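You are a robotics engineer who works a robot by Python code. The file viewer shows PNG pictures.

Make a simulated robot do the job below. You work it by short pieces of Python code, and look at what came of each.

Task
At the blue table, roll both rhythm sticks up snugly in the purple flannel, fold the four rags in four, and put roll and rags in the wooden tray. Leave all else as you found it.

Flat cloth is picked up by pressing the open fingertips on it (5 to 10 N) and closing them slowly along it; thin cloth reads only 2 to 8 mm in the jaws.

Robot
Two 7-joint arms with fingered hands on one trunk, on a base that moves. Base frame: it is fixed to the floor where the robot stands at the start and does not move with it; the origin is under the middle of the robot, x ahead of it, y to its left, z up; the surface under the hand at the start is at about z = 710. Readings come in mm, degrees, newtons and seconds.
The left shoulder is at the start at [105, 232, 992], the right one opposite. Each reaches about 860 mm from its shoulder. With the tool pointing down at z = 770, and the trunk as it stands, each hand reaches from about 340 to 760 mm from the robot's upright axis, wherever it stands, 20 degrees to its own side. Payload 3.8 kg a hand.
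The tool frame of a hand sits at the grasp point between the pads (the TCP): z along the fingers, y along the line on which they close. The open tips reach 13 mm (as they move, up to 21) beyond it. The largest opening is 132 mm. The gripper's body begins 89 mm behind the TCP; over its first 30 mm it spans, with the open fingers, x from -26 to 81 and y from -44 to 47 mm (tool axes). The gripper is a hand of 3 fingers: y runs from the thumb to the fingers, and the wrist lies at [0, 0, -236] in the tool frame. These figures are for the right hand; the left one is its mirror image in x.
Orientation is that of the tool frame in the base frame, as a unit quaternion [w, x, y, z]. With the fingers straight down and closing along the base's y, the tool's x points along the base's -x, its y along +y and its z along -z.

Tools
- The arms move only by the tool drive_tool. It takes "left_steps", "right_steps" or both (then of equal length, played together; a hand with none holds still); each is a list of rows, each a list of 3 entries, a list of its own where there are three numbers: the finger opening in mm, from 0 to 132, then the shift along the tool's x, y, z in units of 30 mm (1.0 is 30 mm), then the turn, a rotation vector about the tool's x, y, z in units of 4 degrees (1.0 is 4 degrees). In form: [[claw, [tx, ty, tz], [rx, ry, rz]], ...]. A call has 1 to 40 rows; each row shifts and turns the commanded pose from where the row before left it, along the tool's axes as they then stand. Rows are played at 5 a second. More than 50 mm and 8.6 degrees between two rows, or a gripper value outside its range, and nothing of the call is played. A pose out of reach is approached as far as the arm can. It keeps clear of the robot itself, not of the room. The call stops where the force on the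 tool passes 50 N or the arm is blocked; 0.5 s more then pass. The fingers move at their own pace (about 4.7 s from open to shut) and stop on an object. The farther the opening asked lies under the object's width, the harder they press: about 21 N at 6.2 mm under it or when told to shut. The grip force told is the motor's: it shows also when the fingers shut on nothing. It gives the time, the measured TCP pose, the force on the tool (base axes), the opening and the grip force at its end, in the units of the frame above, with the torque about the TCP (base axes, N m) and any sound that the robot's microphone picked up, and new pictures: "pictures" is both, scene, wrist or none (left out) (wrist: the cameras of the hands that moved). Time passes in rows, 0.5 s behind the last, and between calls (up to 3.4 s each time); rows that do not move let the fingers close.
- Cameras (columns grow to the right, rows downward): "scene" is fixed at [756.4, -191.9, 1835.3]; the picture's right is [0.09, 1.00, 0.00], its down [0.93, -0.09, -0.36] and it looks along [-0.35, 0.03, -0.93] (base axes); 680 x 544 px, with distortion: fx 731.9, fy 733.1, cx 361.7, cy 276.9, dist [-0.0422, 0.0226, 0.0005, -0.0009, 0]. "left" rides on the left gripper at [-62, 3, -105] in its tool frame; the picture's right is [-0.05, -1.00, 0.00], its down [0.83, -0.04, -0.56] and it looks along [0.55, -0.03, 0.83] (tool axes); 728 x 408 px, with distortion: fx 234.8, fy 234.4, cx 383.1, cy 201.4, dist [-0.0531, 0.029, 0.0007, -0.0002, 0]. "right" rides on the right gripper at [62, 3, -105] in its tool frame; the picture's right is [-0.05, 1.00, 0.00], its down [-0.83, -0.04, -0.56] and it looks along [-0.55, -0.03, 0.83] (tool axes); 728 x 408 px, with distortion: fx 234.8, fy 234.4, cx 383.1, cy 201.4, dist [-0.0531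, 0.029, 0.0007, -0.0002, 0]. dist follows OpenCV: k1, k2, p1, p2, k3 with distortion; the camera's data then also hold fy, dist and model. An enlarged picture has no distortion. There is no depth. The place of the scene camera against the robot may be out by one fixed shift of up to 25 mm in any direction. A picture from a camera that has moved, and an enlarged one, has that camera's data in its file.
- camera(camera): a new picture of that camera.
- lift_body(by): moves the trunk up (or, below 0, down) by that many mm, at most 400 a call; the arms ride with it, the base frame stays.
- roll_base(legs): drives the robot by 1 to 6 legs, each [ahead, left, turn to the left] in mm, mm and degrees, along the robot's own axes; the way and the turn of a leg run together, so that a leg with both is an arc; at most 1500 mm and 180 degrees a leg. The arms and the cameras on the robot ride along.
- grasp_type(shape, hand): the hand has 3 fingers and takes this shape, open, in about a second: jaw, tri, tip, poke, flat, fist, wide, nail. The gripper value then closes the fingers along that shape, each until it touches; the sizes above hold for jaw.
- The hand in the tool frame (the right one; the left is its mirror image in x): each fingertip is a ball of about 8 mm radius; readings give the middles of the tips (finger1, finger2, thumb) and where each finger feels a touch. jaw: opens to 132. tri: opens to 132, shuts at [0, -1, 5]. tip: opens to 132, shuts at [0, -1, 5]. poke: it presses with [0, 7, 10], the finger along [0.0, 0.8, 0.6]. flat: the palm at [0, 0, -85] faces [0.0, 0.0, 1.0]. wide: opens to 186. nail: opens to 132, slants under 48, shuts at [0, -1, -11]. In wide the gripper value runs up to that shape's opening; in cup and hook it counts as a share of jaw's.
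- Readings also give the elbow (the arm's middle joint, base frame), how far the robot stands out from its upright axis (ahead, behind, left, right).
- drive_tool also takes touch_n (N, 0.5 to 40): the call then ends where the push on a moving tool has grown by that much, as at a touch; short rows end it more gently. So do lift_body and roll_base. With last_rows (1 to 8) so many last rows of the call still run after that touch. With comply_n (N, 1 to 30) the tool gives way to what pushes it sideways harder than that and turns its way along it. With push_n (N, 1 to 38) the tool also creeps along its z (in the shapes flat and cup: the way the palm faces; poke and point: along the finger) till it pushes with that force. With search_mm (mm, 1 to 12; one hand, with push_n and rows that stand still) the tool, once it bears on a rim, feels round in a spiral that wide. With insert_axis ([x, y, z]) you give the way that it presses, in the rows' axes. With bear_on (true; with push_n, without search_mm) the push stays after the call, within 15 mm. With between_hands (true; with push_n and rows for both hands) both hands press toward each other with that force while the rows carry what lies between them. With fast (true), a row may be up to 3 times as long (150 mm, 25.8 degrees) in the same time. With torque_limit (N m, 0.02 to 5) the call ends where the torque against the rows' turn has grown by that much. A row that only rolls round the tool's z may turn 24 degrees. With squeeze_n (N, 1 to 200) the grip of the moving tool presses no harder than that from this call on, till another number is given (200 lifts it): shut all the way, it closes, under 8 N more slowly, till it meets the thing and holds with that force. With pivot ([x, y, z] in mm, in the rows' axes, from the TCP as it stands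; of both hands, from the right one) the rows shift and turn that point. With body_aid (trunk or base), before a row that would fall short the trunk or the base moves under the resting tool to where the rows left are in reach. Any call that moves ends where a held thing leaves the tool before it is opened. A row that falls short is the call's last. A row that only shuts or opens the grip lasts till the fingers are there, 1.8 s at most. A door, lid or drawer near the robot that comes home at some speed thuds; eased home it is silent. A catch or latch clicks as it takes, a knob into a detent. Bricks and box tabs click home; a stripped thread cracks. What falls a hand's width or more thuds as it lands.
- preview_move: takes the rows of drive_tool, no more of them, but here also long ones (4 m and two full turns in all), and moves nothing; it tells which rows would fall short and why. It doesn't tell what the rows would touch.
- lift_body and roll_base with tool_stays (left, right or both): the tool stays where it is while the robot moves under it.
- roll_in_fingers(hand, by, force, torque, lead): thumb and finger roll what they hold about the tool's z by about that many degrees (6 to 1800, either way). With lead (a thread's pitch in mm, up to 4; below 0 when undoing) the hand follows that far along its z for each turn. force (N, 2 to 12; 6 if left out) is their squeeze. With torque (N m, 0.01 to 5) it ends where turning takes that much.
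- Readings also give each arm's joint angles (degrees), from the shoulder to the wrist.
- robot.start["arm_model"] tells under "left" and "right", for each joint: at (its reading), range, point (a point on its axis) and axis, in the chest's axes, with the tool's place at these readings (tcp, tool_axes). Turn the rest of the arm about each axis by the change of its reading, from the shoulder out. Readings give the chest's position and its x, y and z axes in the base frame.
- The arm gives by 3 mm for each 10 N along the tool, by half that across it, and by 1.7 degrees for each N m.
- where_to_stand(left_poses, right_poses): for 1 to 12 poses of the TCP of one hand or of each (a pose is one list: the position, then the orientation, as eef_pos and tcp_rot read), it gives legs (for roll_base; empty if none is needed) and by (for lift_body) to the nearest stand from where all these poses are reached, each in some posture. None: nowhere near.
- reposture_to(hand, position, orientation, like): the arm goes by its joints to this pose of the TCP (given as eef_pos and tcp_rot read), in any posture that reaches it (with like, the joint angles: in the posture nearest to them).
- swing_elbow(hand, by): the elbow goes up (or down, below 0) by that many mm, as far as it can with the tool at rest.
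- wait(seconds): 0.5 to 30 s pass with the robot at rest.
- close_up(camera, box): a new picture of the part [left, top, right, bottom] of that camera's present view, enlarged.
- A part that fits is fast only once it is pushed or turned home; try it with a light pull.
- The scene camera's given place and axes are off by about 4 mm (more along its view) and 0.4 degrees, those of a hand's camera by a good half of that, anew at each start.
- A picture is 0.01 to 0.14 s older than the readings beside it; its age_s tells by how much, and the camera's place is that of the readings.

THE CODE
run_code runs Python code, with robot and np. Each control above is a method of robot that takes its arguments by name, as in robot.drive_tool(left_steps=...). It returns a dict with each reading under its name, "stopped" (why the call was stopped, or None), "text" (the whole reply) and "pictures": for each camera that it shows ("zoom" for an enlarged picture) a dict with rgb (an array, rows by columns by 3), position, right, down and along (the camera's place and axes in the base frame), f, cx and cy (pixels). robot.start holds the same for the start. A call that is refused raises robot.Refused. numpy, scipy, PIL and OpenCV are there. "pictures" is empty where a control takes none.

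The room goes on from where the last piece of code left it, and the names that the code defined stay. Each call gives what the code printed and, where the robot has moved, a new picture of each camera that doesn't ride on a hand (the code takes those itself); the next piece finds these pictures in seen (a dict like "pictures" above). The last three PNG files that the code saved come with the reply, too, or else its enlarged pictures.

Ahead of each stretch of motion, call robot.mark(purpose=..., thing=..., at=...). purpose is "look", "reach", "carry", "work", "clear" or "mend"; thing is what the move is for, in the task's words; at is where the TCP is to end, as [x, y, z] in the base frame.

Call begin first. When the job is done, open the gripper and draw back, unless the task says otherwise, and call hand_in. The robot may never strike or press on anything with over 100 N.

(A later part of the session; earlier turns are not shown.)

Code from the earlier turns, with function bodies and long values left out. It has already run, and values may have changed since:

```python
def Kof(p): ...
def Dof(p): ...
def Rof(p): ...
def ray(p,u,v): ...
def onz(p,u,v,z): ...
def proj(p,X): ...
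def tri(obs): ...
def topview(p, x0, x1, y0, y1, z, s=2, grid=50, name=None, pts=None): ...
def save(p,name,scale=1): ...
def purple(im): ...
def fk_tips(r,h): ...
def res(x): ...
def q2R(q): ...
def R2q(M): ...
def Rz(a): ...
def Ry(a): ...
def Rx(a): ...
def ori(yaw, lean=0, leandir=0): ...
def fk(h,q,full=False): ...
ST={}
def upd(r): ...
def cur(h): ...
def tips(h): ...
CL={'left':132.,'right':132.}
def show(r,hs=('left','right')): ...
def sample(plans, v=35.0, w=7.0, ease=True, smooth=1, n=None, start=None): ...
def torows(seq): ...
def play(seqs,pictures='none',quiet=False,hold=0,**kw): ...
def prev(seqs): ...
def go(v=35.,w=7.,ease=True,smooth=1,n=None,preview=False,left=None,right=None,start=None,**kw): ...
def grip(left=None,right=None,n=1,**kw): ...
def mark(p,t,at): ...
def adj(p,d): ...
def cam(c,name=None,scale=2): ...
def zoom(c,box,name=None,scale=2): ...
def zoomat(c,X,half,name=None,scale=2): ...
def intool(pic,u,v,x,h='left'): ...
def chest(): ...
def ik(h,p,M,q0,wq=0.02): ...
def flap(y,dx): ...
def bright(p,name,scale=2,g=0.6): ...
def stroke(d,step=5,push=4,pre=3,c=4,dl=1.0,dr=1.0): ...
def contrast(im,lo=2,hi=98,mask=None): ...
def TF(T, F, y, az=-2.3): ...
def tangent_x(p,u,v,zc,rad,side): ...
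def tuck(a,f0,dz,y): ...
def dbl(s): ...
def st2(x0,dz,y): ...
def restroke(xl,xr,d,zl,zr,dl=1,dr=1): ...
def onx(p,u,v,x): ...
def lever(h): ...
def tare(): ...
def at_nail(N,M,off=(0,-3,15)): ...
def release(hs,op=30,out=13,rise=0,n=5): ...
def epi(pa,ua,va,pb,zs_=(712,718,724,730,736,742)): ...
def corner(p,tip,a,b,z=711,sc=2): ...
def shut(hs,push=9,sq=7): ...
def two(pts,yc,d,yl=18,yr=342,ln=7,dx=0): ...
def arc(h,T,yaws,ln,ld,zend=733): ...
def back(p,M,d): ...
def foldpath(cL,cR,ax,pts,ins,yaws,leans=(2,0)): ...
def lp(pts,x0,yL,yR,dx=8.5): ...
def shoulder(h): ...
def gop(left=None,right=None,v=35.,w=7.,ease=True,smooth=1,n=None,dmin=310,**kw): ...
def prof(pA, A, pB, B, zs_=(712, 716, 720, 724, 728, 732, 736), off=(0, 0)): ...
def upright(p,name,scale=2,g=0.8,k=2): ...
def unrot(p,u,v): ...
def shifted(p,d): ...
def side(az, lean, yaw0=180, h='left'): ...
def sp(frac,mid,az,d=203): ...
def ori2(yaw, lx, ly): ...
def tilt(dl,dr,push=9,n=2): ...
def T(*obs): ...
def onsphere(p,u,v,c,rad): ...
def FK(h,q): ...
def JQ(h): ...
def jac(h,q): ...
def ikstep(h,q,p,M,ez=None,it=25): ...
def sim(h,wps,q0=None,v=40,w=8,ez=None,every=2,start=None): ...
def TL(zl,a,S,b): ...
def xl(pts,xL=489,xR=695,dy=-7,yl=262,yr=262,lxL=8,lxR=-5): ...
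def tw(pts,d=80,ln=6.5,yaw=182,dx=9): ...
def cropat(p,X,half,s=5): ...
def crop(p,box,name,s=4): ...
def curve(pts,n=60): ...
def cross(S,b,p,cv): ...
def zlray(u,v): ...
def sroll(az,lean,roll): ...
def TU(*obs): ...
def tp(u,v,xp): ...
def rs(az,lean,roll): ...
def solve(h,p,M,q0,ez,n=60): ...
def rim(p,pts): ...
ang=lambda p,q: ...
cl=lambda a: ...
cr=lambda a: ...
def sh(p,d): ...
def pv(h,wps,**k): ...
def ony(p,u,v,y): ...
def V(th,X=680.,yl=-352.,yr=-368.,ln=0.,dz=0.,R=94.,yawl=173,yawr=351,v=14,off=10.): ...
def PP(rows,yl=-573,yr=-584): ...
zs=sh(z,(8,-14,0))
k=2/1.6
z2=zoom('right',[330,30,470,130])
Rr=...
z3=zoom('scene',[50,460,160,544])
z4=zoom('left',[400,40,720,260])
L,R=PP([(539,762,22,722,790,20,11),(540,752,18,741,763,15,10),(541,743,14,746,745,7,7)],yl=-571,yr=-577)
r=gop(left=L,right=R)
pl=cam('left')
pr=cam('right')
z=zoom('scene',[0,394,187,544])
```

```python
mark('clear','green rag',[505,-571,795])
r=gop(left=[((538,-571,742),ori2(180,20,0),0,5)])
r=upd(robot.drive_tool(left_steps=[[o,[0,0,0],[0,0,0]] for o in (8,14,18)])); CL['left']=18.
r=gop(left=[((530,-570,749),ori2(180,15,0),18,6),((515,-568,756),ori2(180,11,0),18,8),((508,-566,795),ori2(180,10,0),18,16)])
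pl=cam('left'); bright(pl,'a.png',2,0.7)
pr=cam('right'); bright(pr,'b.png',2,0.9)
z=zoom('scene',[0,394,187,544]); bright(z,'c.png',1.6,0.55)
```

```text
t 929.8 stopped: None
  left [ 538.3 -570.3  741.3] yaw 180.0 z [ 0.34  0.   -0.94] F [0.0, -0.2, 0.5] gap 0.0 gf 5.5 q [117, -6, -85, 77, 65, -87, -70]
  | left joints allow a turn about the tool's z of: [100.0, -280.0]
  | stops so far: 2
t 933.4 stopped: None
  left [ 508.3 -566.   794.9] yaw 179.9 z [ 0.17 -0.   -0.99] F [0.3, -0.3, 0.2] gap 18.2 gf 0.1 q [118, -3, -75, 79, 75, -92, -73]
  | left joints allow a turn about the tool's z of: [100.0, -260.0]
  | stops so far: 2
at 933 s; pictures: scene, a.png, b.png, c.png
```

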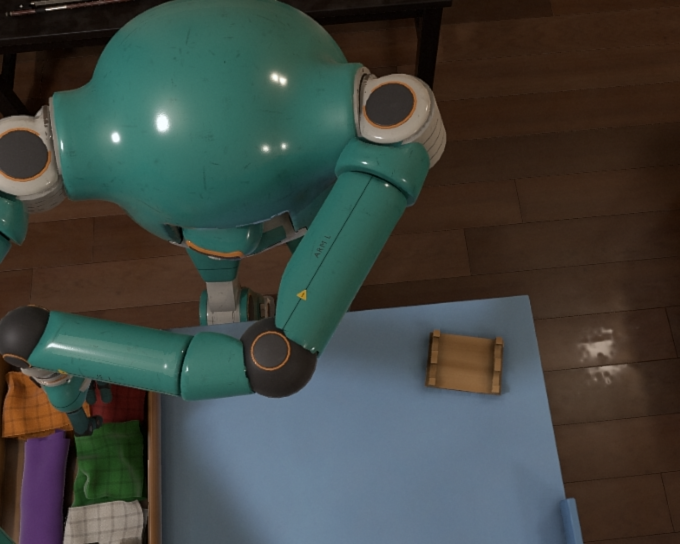

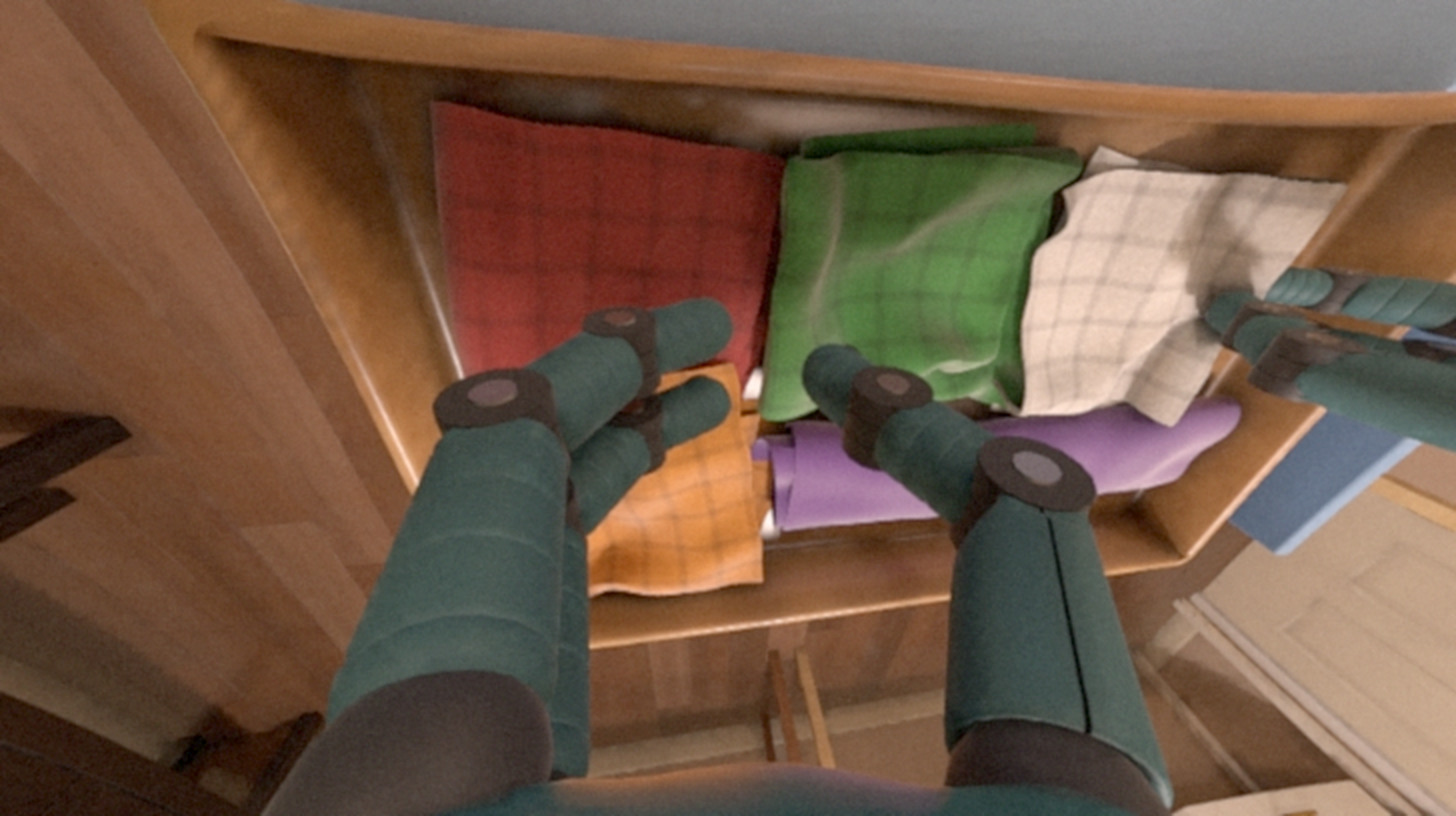

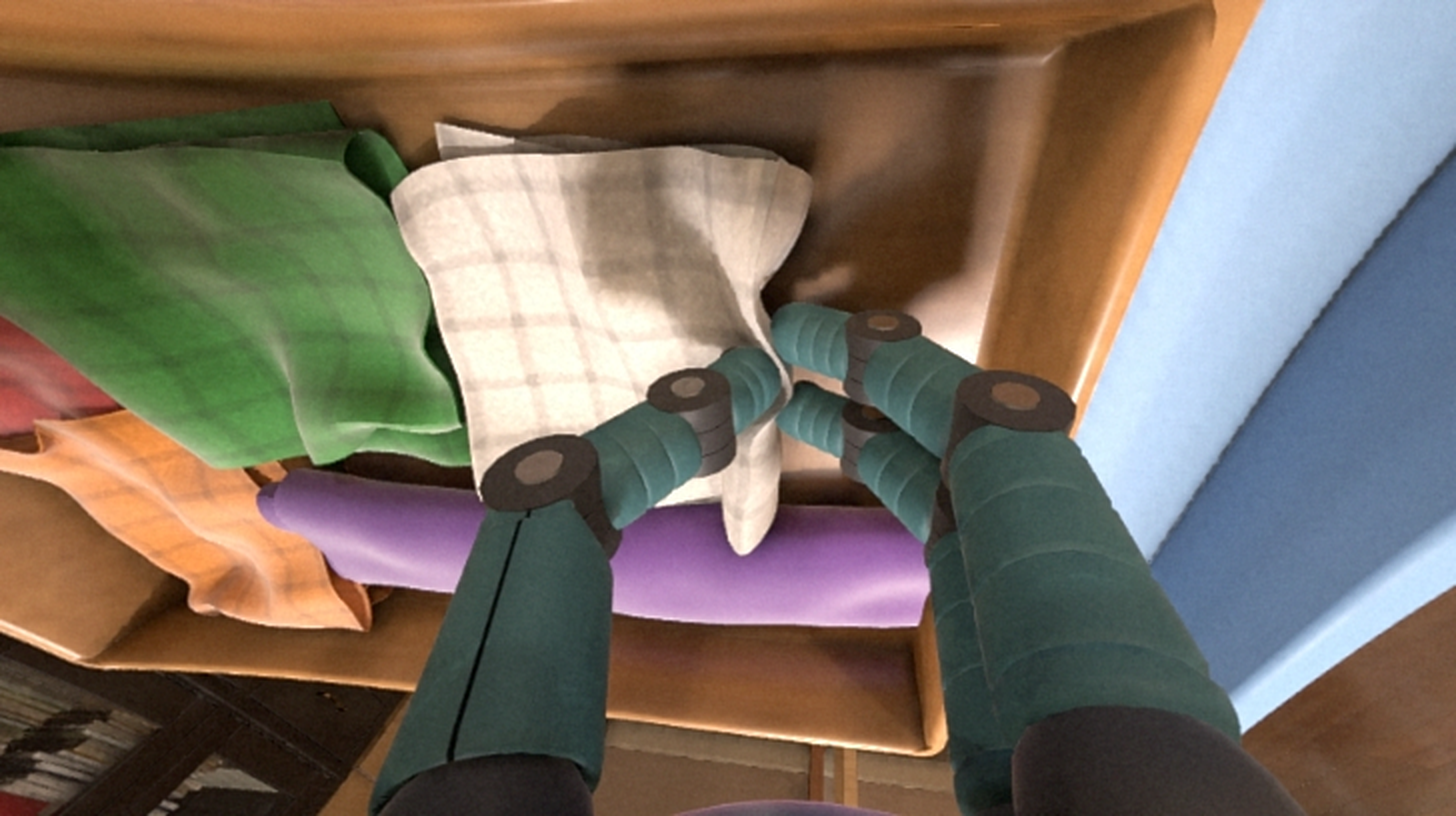

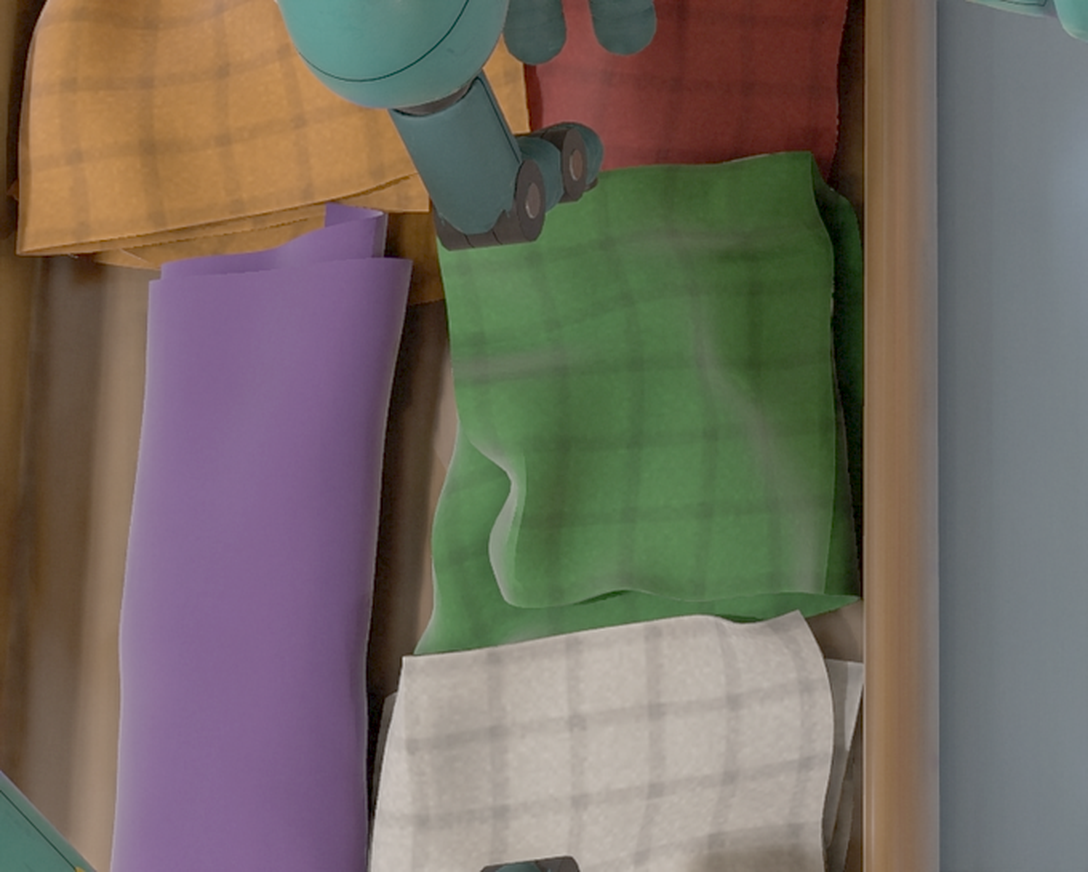

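```python
mark('clear','white rag',[764,-577,800])
r=gop(right=[((746,-577,741),ori2(360,-7,0),0,4)])
r=upd(robot.drive_tool(right_steps=[[o,[0,-0.5/30,0],[0,0,0]] for o in (8,14,16)])); CL['right']=16.
r=gop(right=[((750,-578,747),ori2(360,0,0),16,6),((762,-580,754),ori2(360,10,0),16,7),((764,-580,800),ori2(360,8,0),16,16)],touch_n=None) if False else gop(right=[((750,-578,747),ori2(360,0,0),16,6),((762,-580,754),ori2(360,10,0),16,7),((764,-580,800),ori2(360,8,0),16,16)])
pl=cam('left'); bright(pl,'a.png',2,0.7)
pr=cam('right'); bright(pr,'b.png',2,0.9)
z=zoom('scene',[0,394,187,544]); bright(z,'c.png',1.6,0.55)
```

```text
t 933.9 stopped: None
  right [ 745.9 -576.9  741.1] yaw -0.1 z [-0.13  0.   -0.99] F [0.2, -0.6, 1.1] gap 1.1 gf 11.6 q [102, 60, -80, 76, -84, 83, -142]
  | right joints allow a turn about the tool's z of: [310.0, -30.0]
  | stops so far: 2
t 937.5 stopped: None
  right [ 764.  -579.8  800.5] yaw 0.0 z [ 0.14 -0.   -0.99] F [0.1, -0.4, 0.2] gap 15.2 gf 0.1 q [105, 69, -77, 92, -93, 76, -132]
  | right joints allow a turn about the tool's z of: [300.0, -40.0]
  | stops so far: 2
at 937 s; pictures: scene, a.png, b.png, c.png
```

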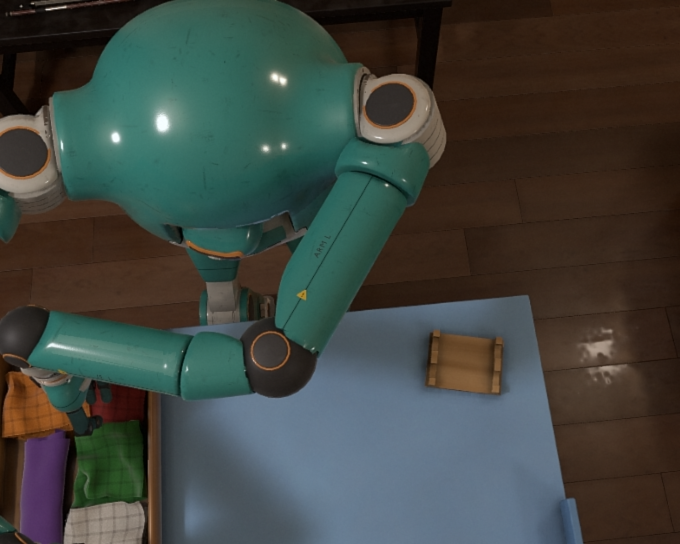

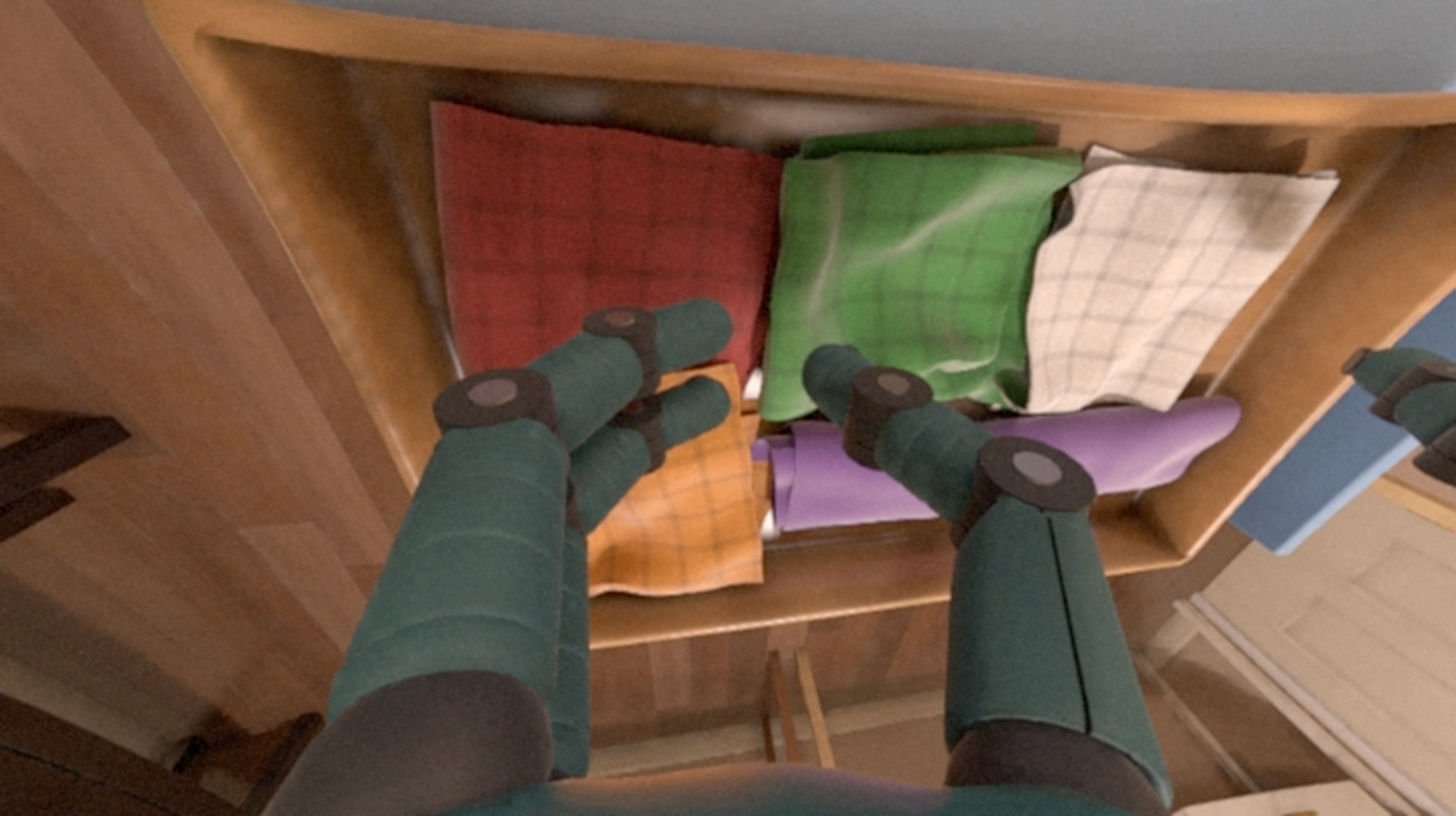

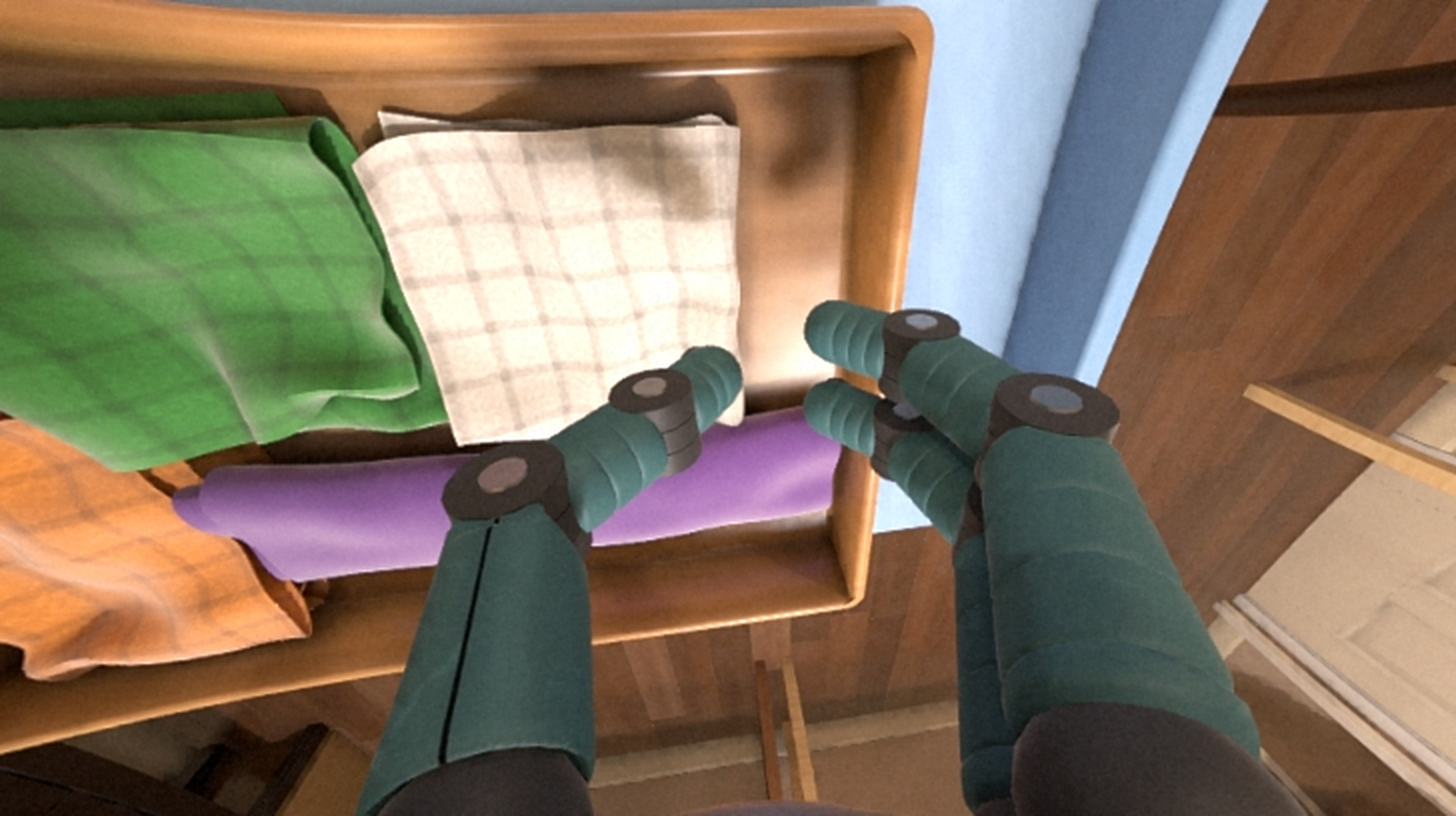

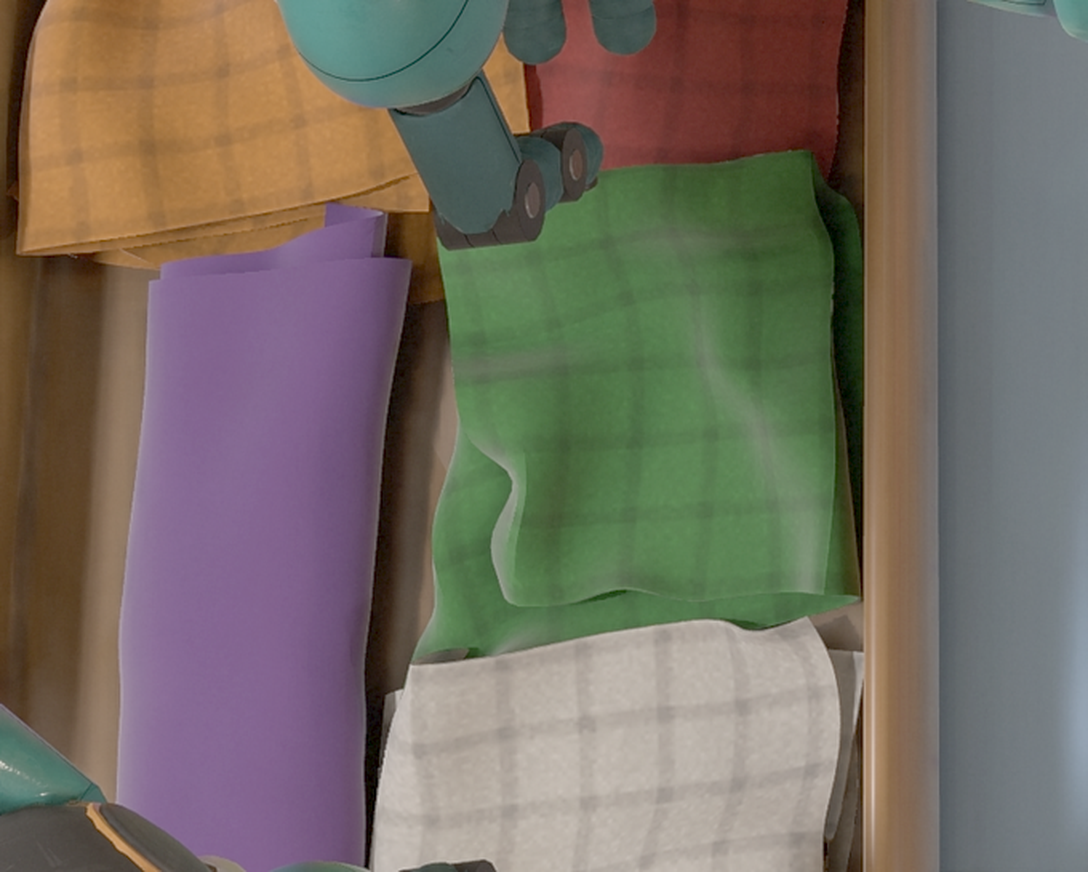

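```python
za=zoom('right',[90,150,250,250]); bright(za,'a.png',2,0.9)
zb=zoom('scene',[55,455,135,519]); bright(zb,'b.png',1.8,0.55)
zc=zoom('left',[420,150,560,230]); bright(zc,'c.png',2,0.7)
```

```text
at 937 s; pictures: a.png, b.png, c.png
```

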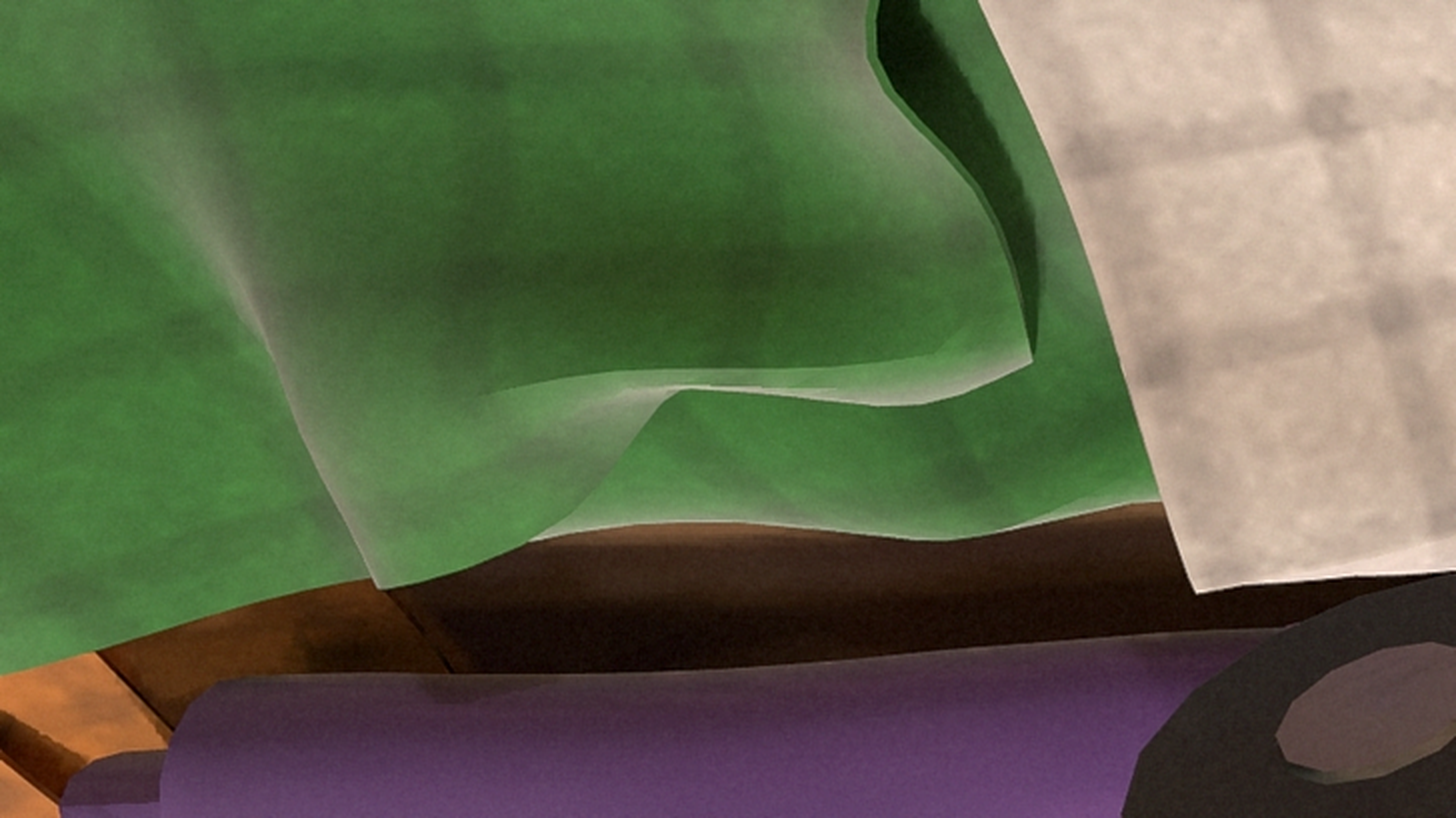

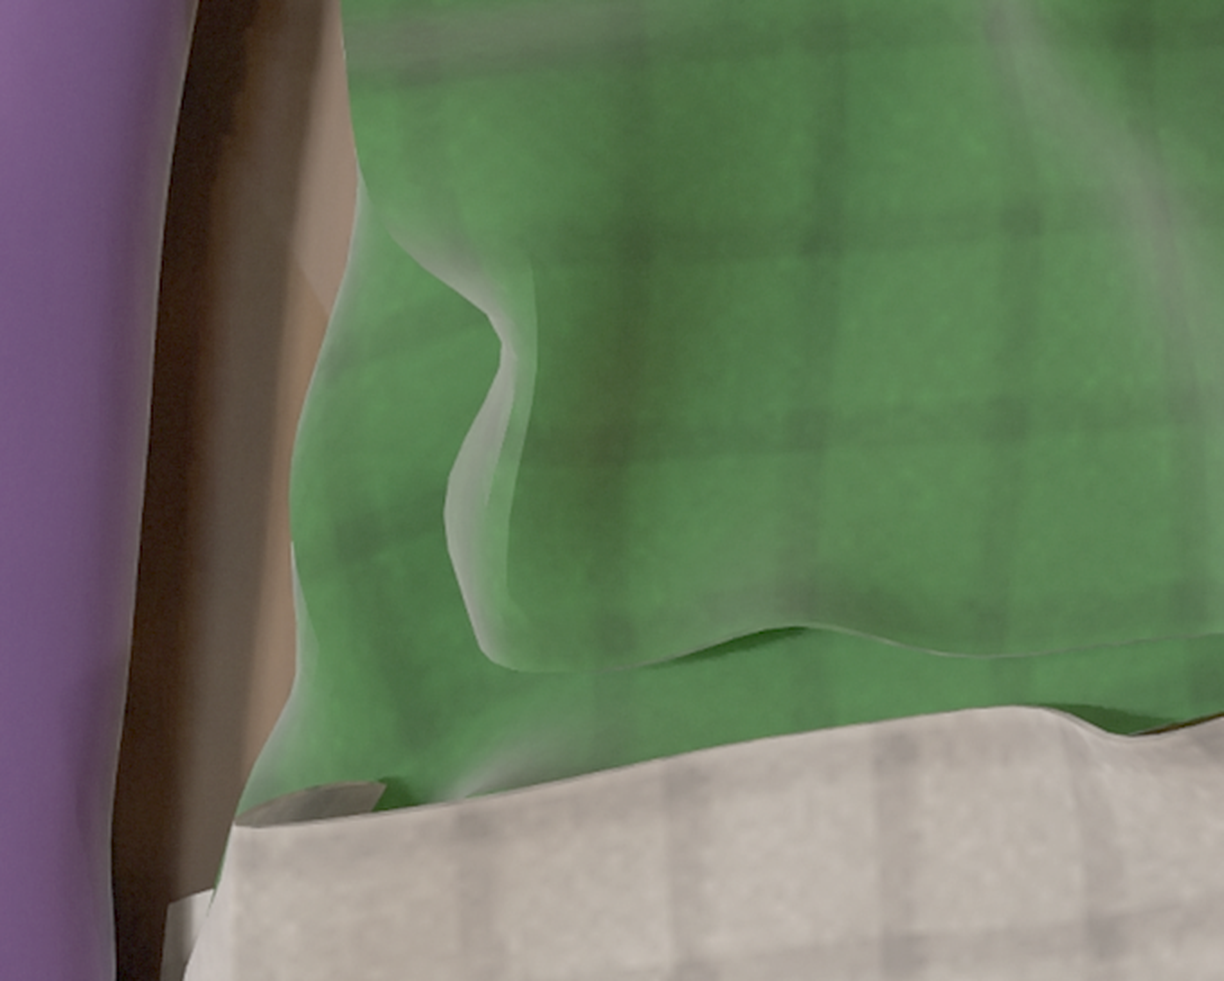

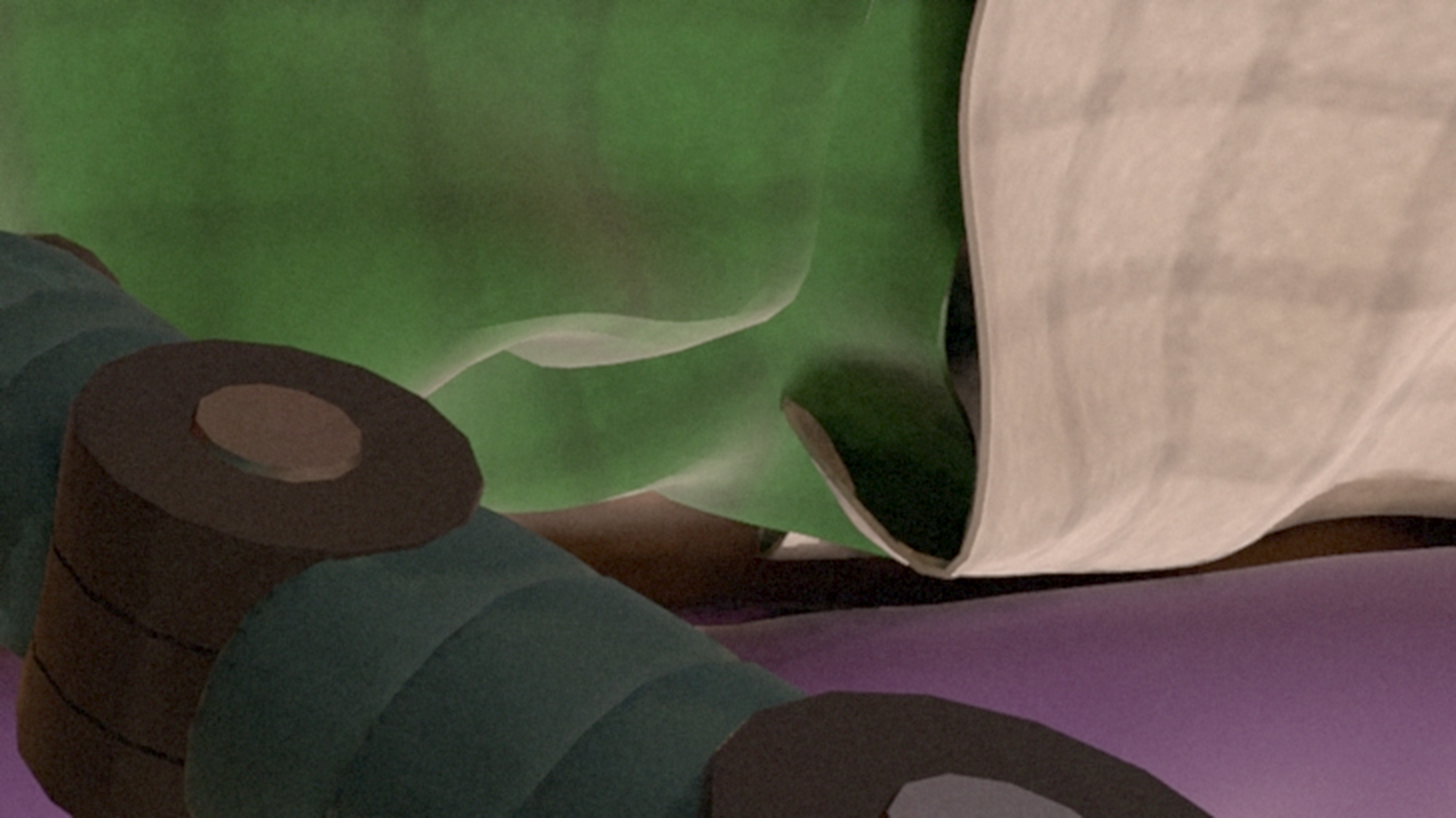

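```python
za=zoom('right',[0,200,200,360]); bright(za,'a.png',2,0.9)
zb=zoom('scene',[0,350,110,438]); bright(zb,'b.png',1.8,0.55)
zc=zoom('left',[270,170,440,320]); bright(zc,'c.png',2,0.7)
```

```text
at 937 s; pictures: a.png, b.png, c.png
```

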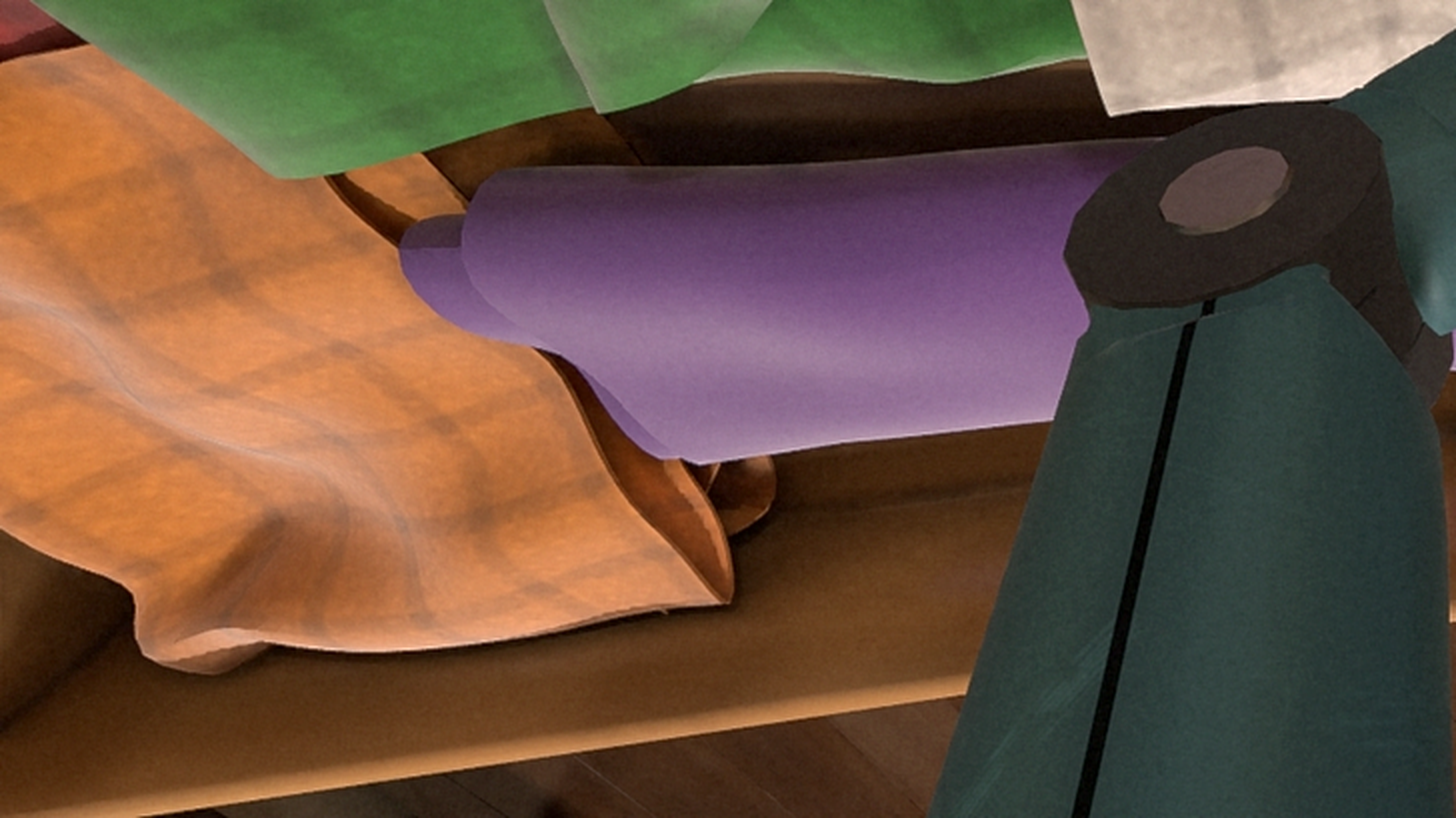

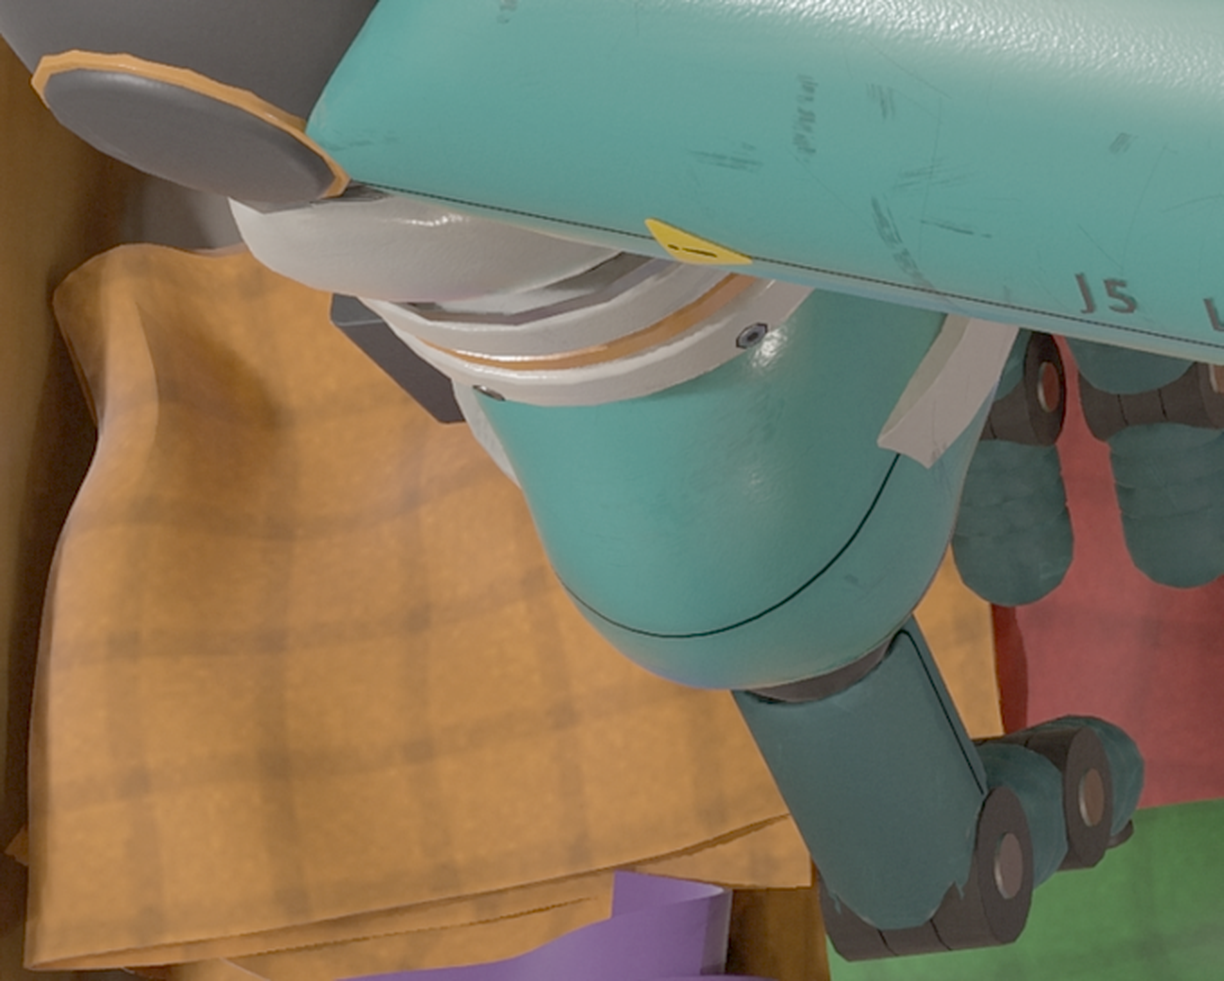

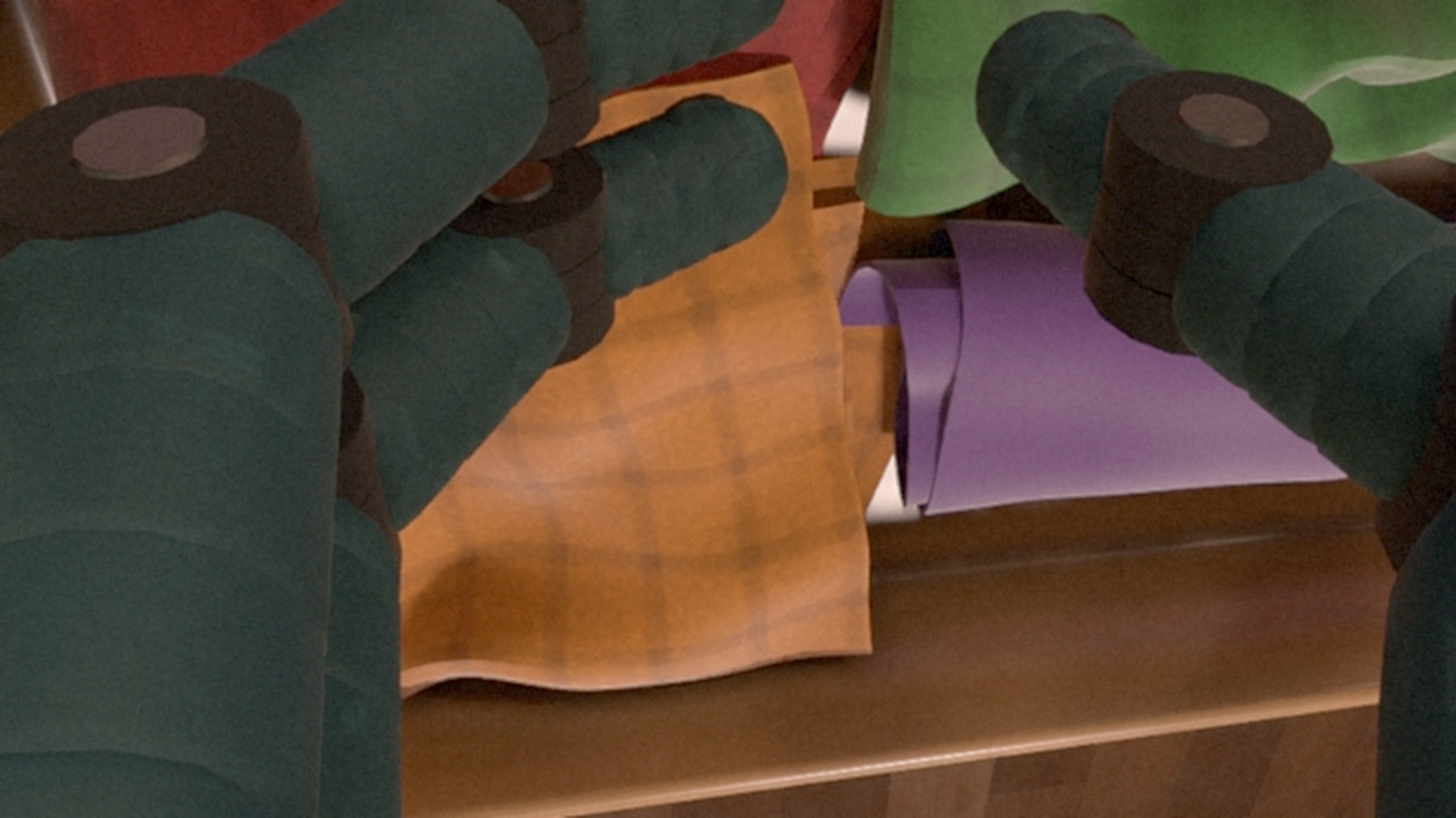

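```python
zbs=sh(zb,(8,-14,0)); k=2/1.8
zcs=sh(zc,(8,-8,0))
print('far -y corner',T((za,728,603),(zbs,27*k,968*k)),T((za,728,603),(zcs,870,653)))
print('near -y corner',T((za,180,670),(zbs,58*k,300*k)))
print('ridge',T((za,245,630),(zbs,152*k,380*k)))
print('mid edge',T((za,400,652),(zcs,600,690)))
# green / white
pls=sh(pl,(8,-8,0))
print('green top +y tip',T((pls,1080,152),(pr,322,118)))
print('green nose -y',T((pls,775,420),(pr,118,470)))
print('white -y top tip',T((pls,1029,413),(pr,458,446)))
print('white +y fold',T((pls,1340,181),(pr,738,126)))
print('white -y fold',T((pls,1166,411),(pr,738,426)))
print('white +y top tip',T((pls,1069,187),(pr,353,164)))
print('white +y 2nd tip',T((pls,1092,145),(pr,378,111)))
print('green bottom +y tip',T((pls,1032,125),(pr,276,92)))
print('green top -y tip',T((pls,997,358),(pr,417,388)))
```

```text
far -y corner (array([ 537.8, -726.7,  747.7]), [0.9, 0.9]) (array([ 531.1, -732.6,  743.7]), [1.0, 1.0])
near -y corner (array([ 444.1, -727. ,  746.1]), [3.7, 3.7])
ridge (array([ 457.4, -717.4,  743.8]), [0.4, 0.4])
mid edge (array([ 478.3, -727.9,  747.4]), [1.5, 1.5])
green top +y tip (array([ 644.8, -519.7,  726.1]), [3.4, 3.4])
green nose -y (array([ 531.8, -622.8,  742.7]), [2.6, 2.6])
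white -y top tip (array([ 648.2, -625.4,  748.2]), [1.0, 1.0])
white +y fold (array([ 767.8, -528.4,  728.2]), [2.6, 2.6])
white -y fold (array([ 757.6, -645.9,  729. ]), [0.2, 0.2])
white +y top tip (array([ 646.1, -531.8,  725.3]), [3.4, 3.4])
white +y 2nd tip (array([ 656.2, -518. ,  717.7]), [3.0, 3.0])
green bottom +y tip (array([ 629.7, -512.6,  714.8]), [3.1, 3.1])
green top -y tip (array([ 634.6, -605.7,  732.9]), [0.5, 0.5])
at 937 s; pictures: none, as the robot has not moved
```

```python
wl=[((480,-610,785),ori2(188,3,0),40,20),((462.5,-629,760),ori2(192,0,0),50,14)]
q=sim('left',wl+[((462.5,-629,733),ori2(192,0,0),50,14),((465,-638,733),ori2(176,0,0),54,14)],every=2)
print(pv('left',wl+[((462.5,-629,733),ori2(192,0,0),50,14),((465,-638,733),ori2(176,0,0),54,14)]))
```

```text
0 [118  -3 -75  79  75 -93 -73] elbow [ 528. -273. 1033.] margin 19 j 2
2 [118  -8 -74  72  76 -92 -72] elbow [ 512. -293. 1027.] margin 15 j 2
4 [118 -13 -73  63  77 -91 -71] elbow [ 492. -315. 1019.] margin 9 j 2
6 [116 -17 -73  58  78 -89 -70] elbow [ 478. -328. 1008.] margin 6 j 2
8 [115 -19 -75  55  77 -87 -71] elbow [ 471. -332.  997.] margin 4 j 2
10 [115 -20 -76  51  77 -86 -85] elbow [ 464. -338.  997.] margin 2 j 2
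11 [115 -21 -76  50  78 -86 -89] elbow [ 461. -340.  999.] margin 2 j 2
preview: every row is in reach
left fingertips at the last pose, as now bent (base frame): [[449.0, -625.0, 729.0], [448.0, -649.0, 729.0], [483.0, -639.0, 730.0]]
None
at 937 s; pictures: scene
```

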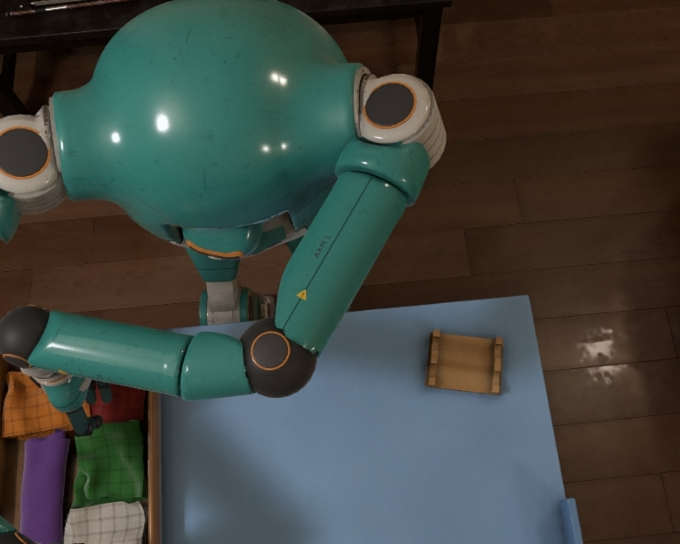

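```python
mark('reach','orange rag',[462.5,-629,760])
r=gop(left=wl)
print(tips('left').round())
pl=cam('left'); bright(pl,'a.png',2,0.8)
topview(pl,390,580,-740,-560,732,5,20,'b.png')
za=zoom('right',[0,170,200,350]); bright(za,'c.png',2,0.9)
```

```text
t 939.3 stopped: None
  left [ 462.7 -629.4  760.2] yaw -168.1 z [ 0.01  0.   -1.  ] F [0.3, -0.2, 0.3] gap 49.2 gf 0.1 q [116, -18, -73, 56, 77, -89, -70]
  | left joints allow a turn about the tool's z of: [100.0, -240.0]
  | stops so far: 2
[[ 427. -625.  755.]
 [ 433. -649.  755.]
 [ 496. -622.  756.]]
at 939 s; pictures: scene, a.png, b.png, c.png
```

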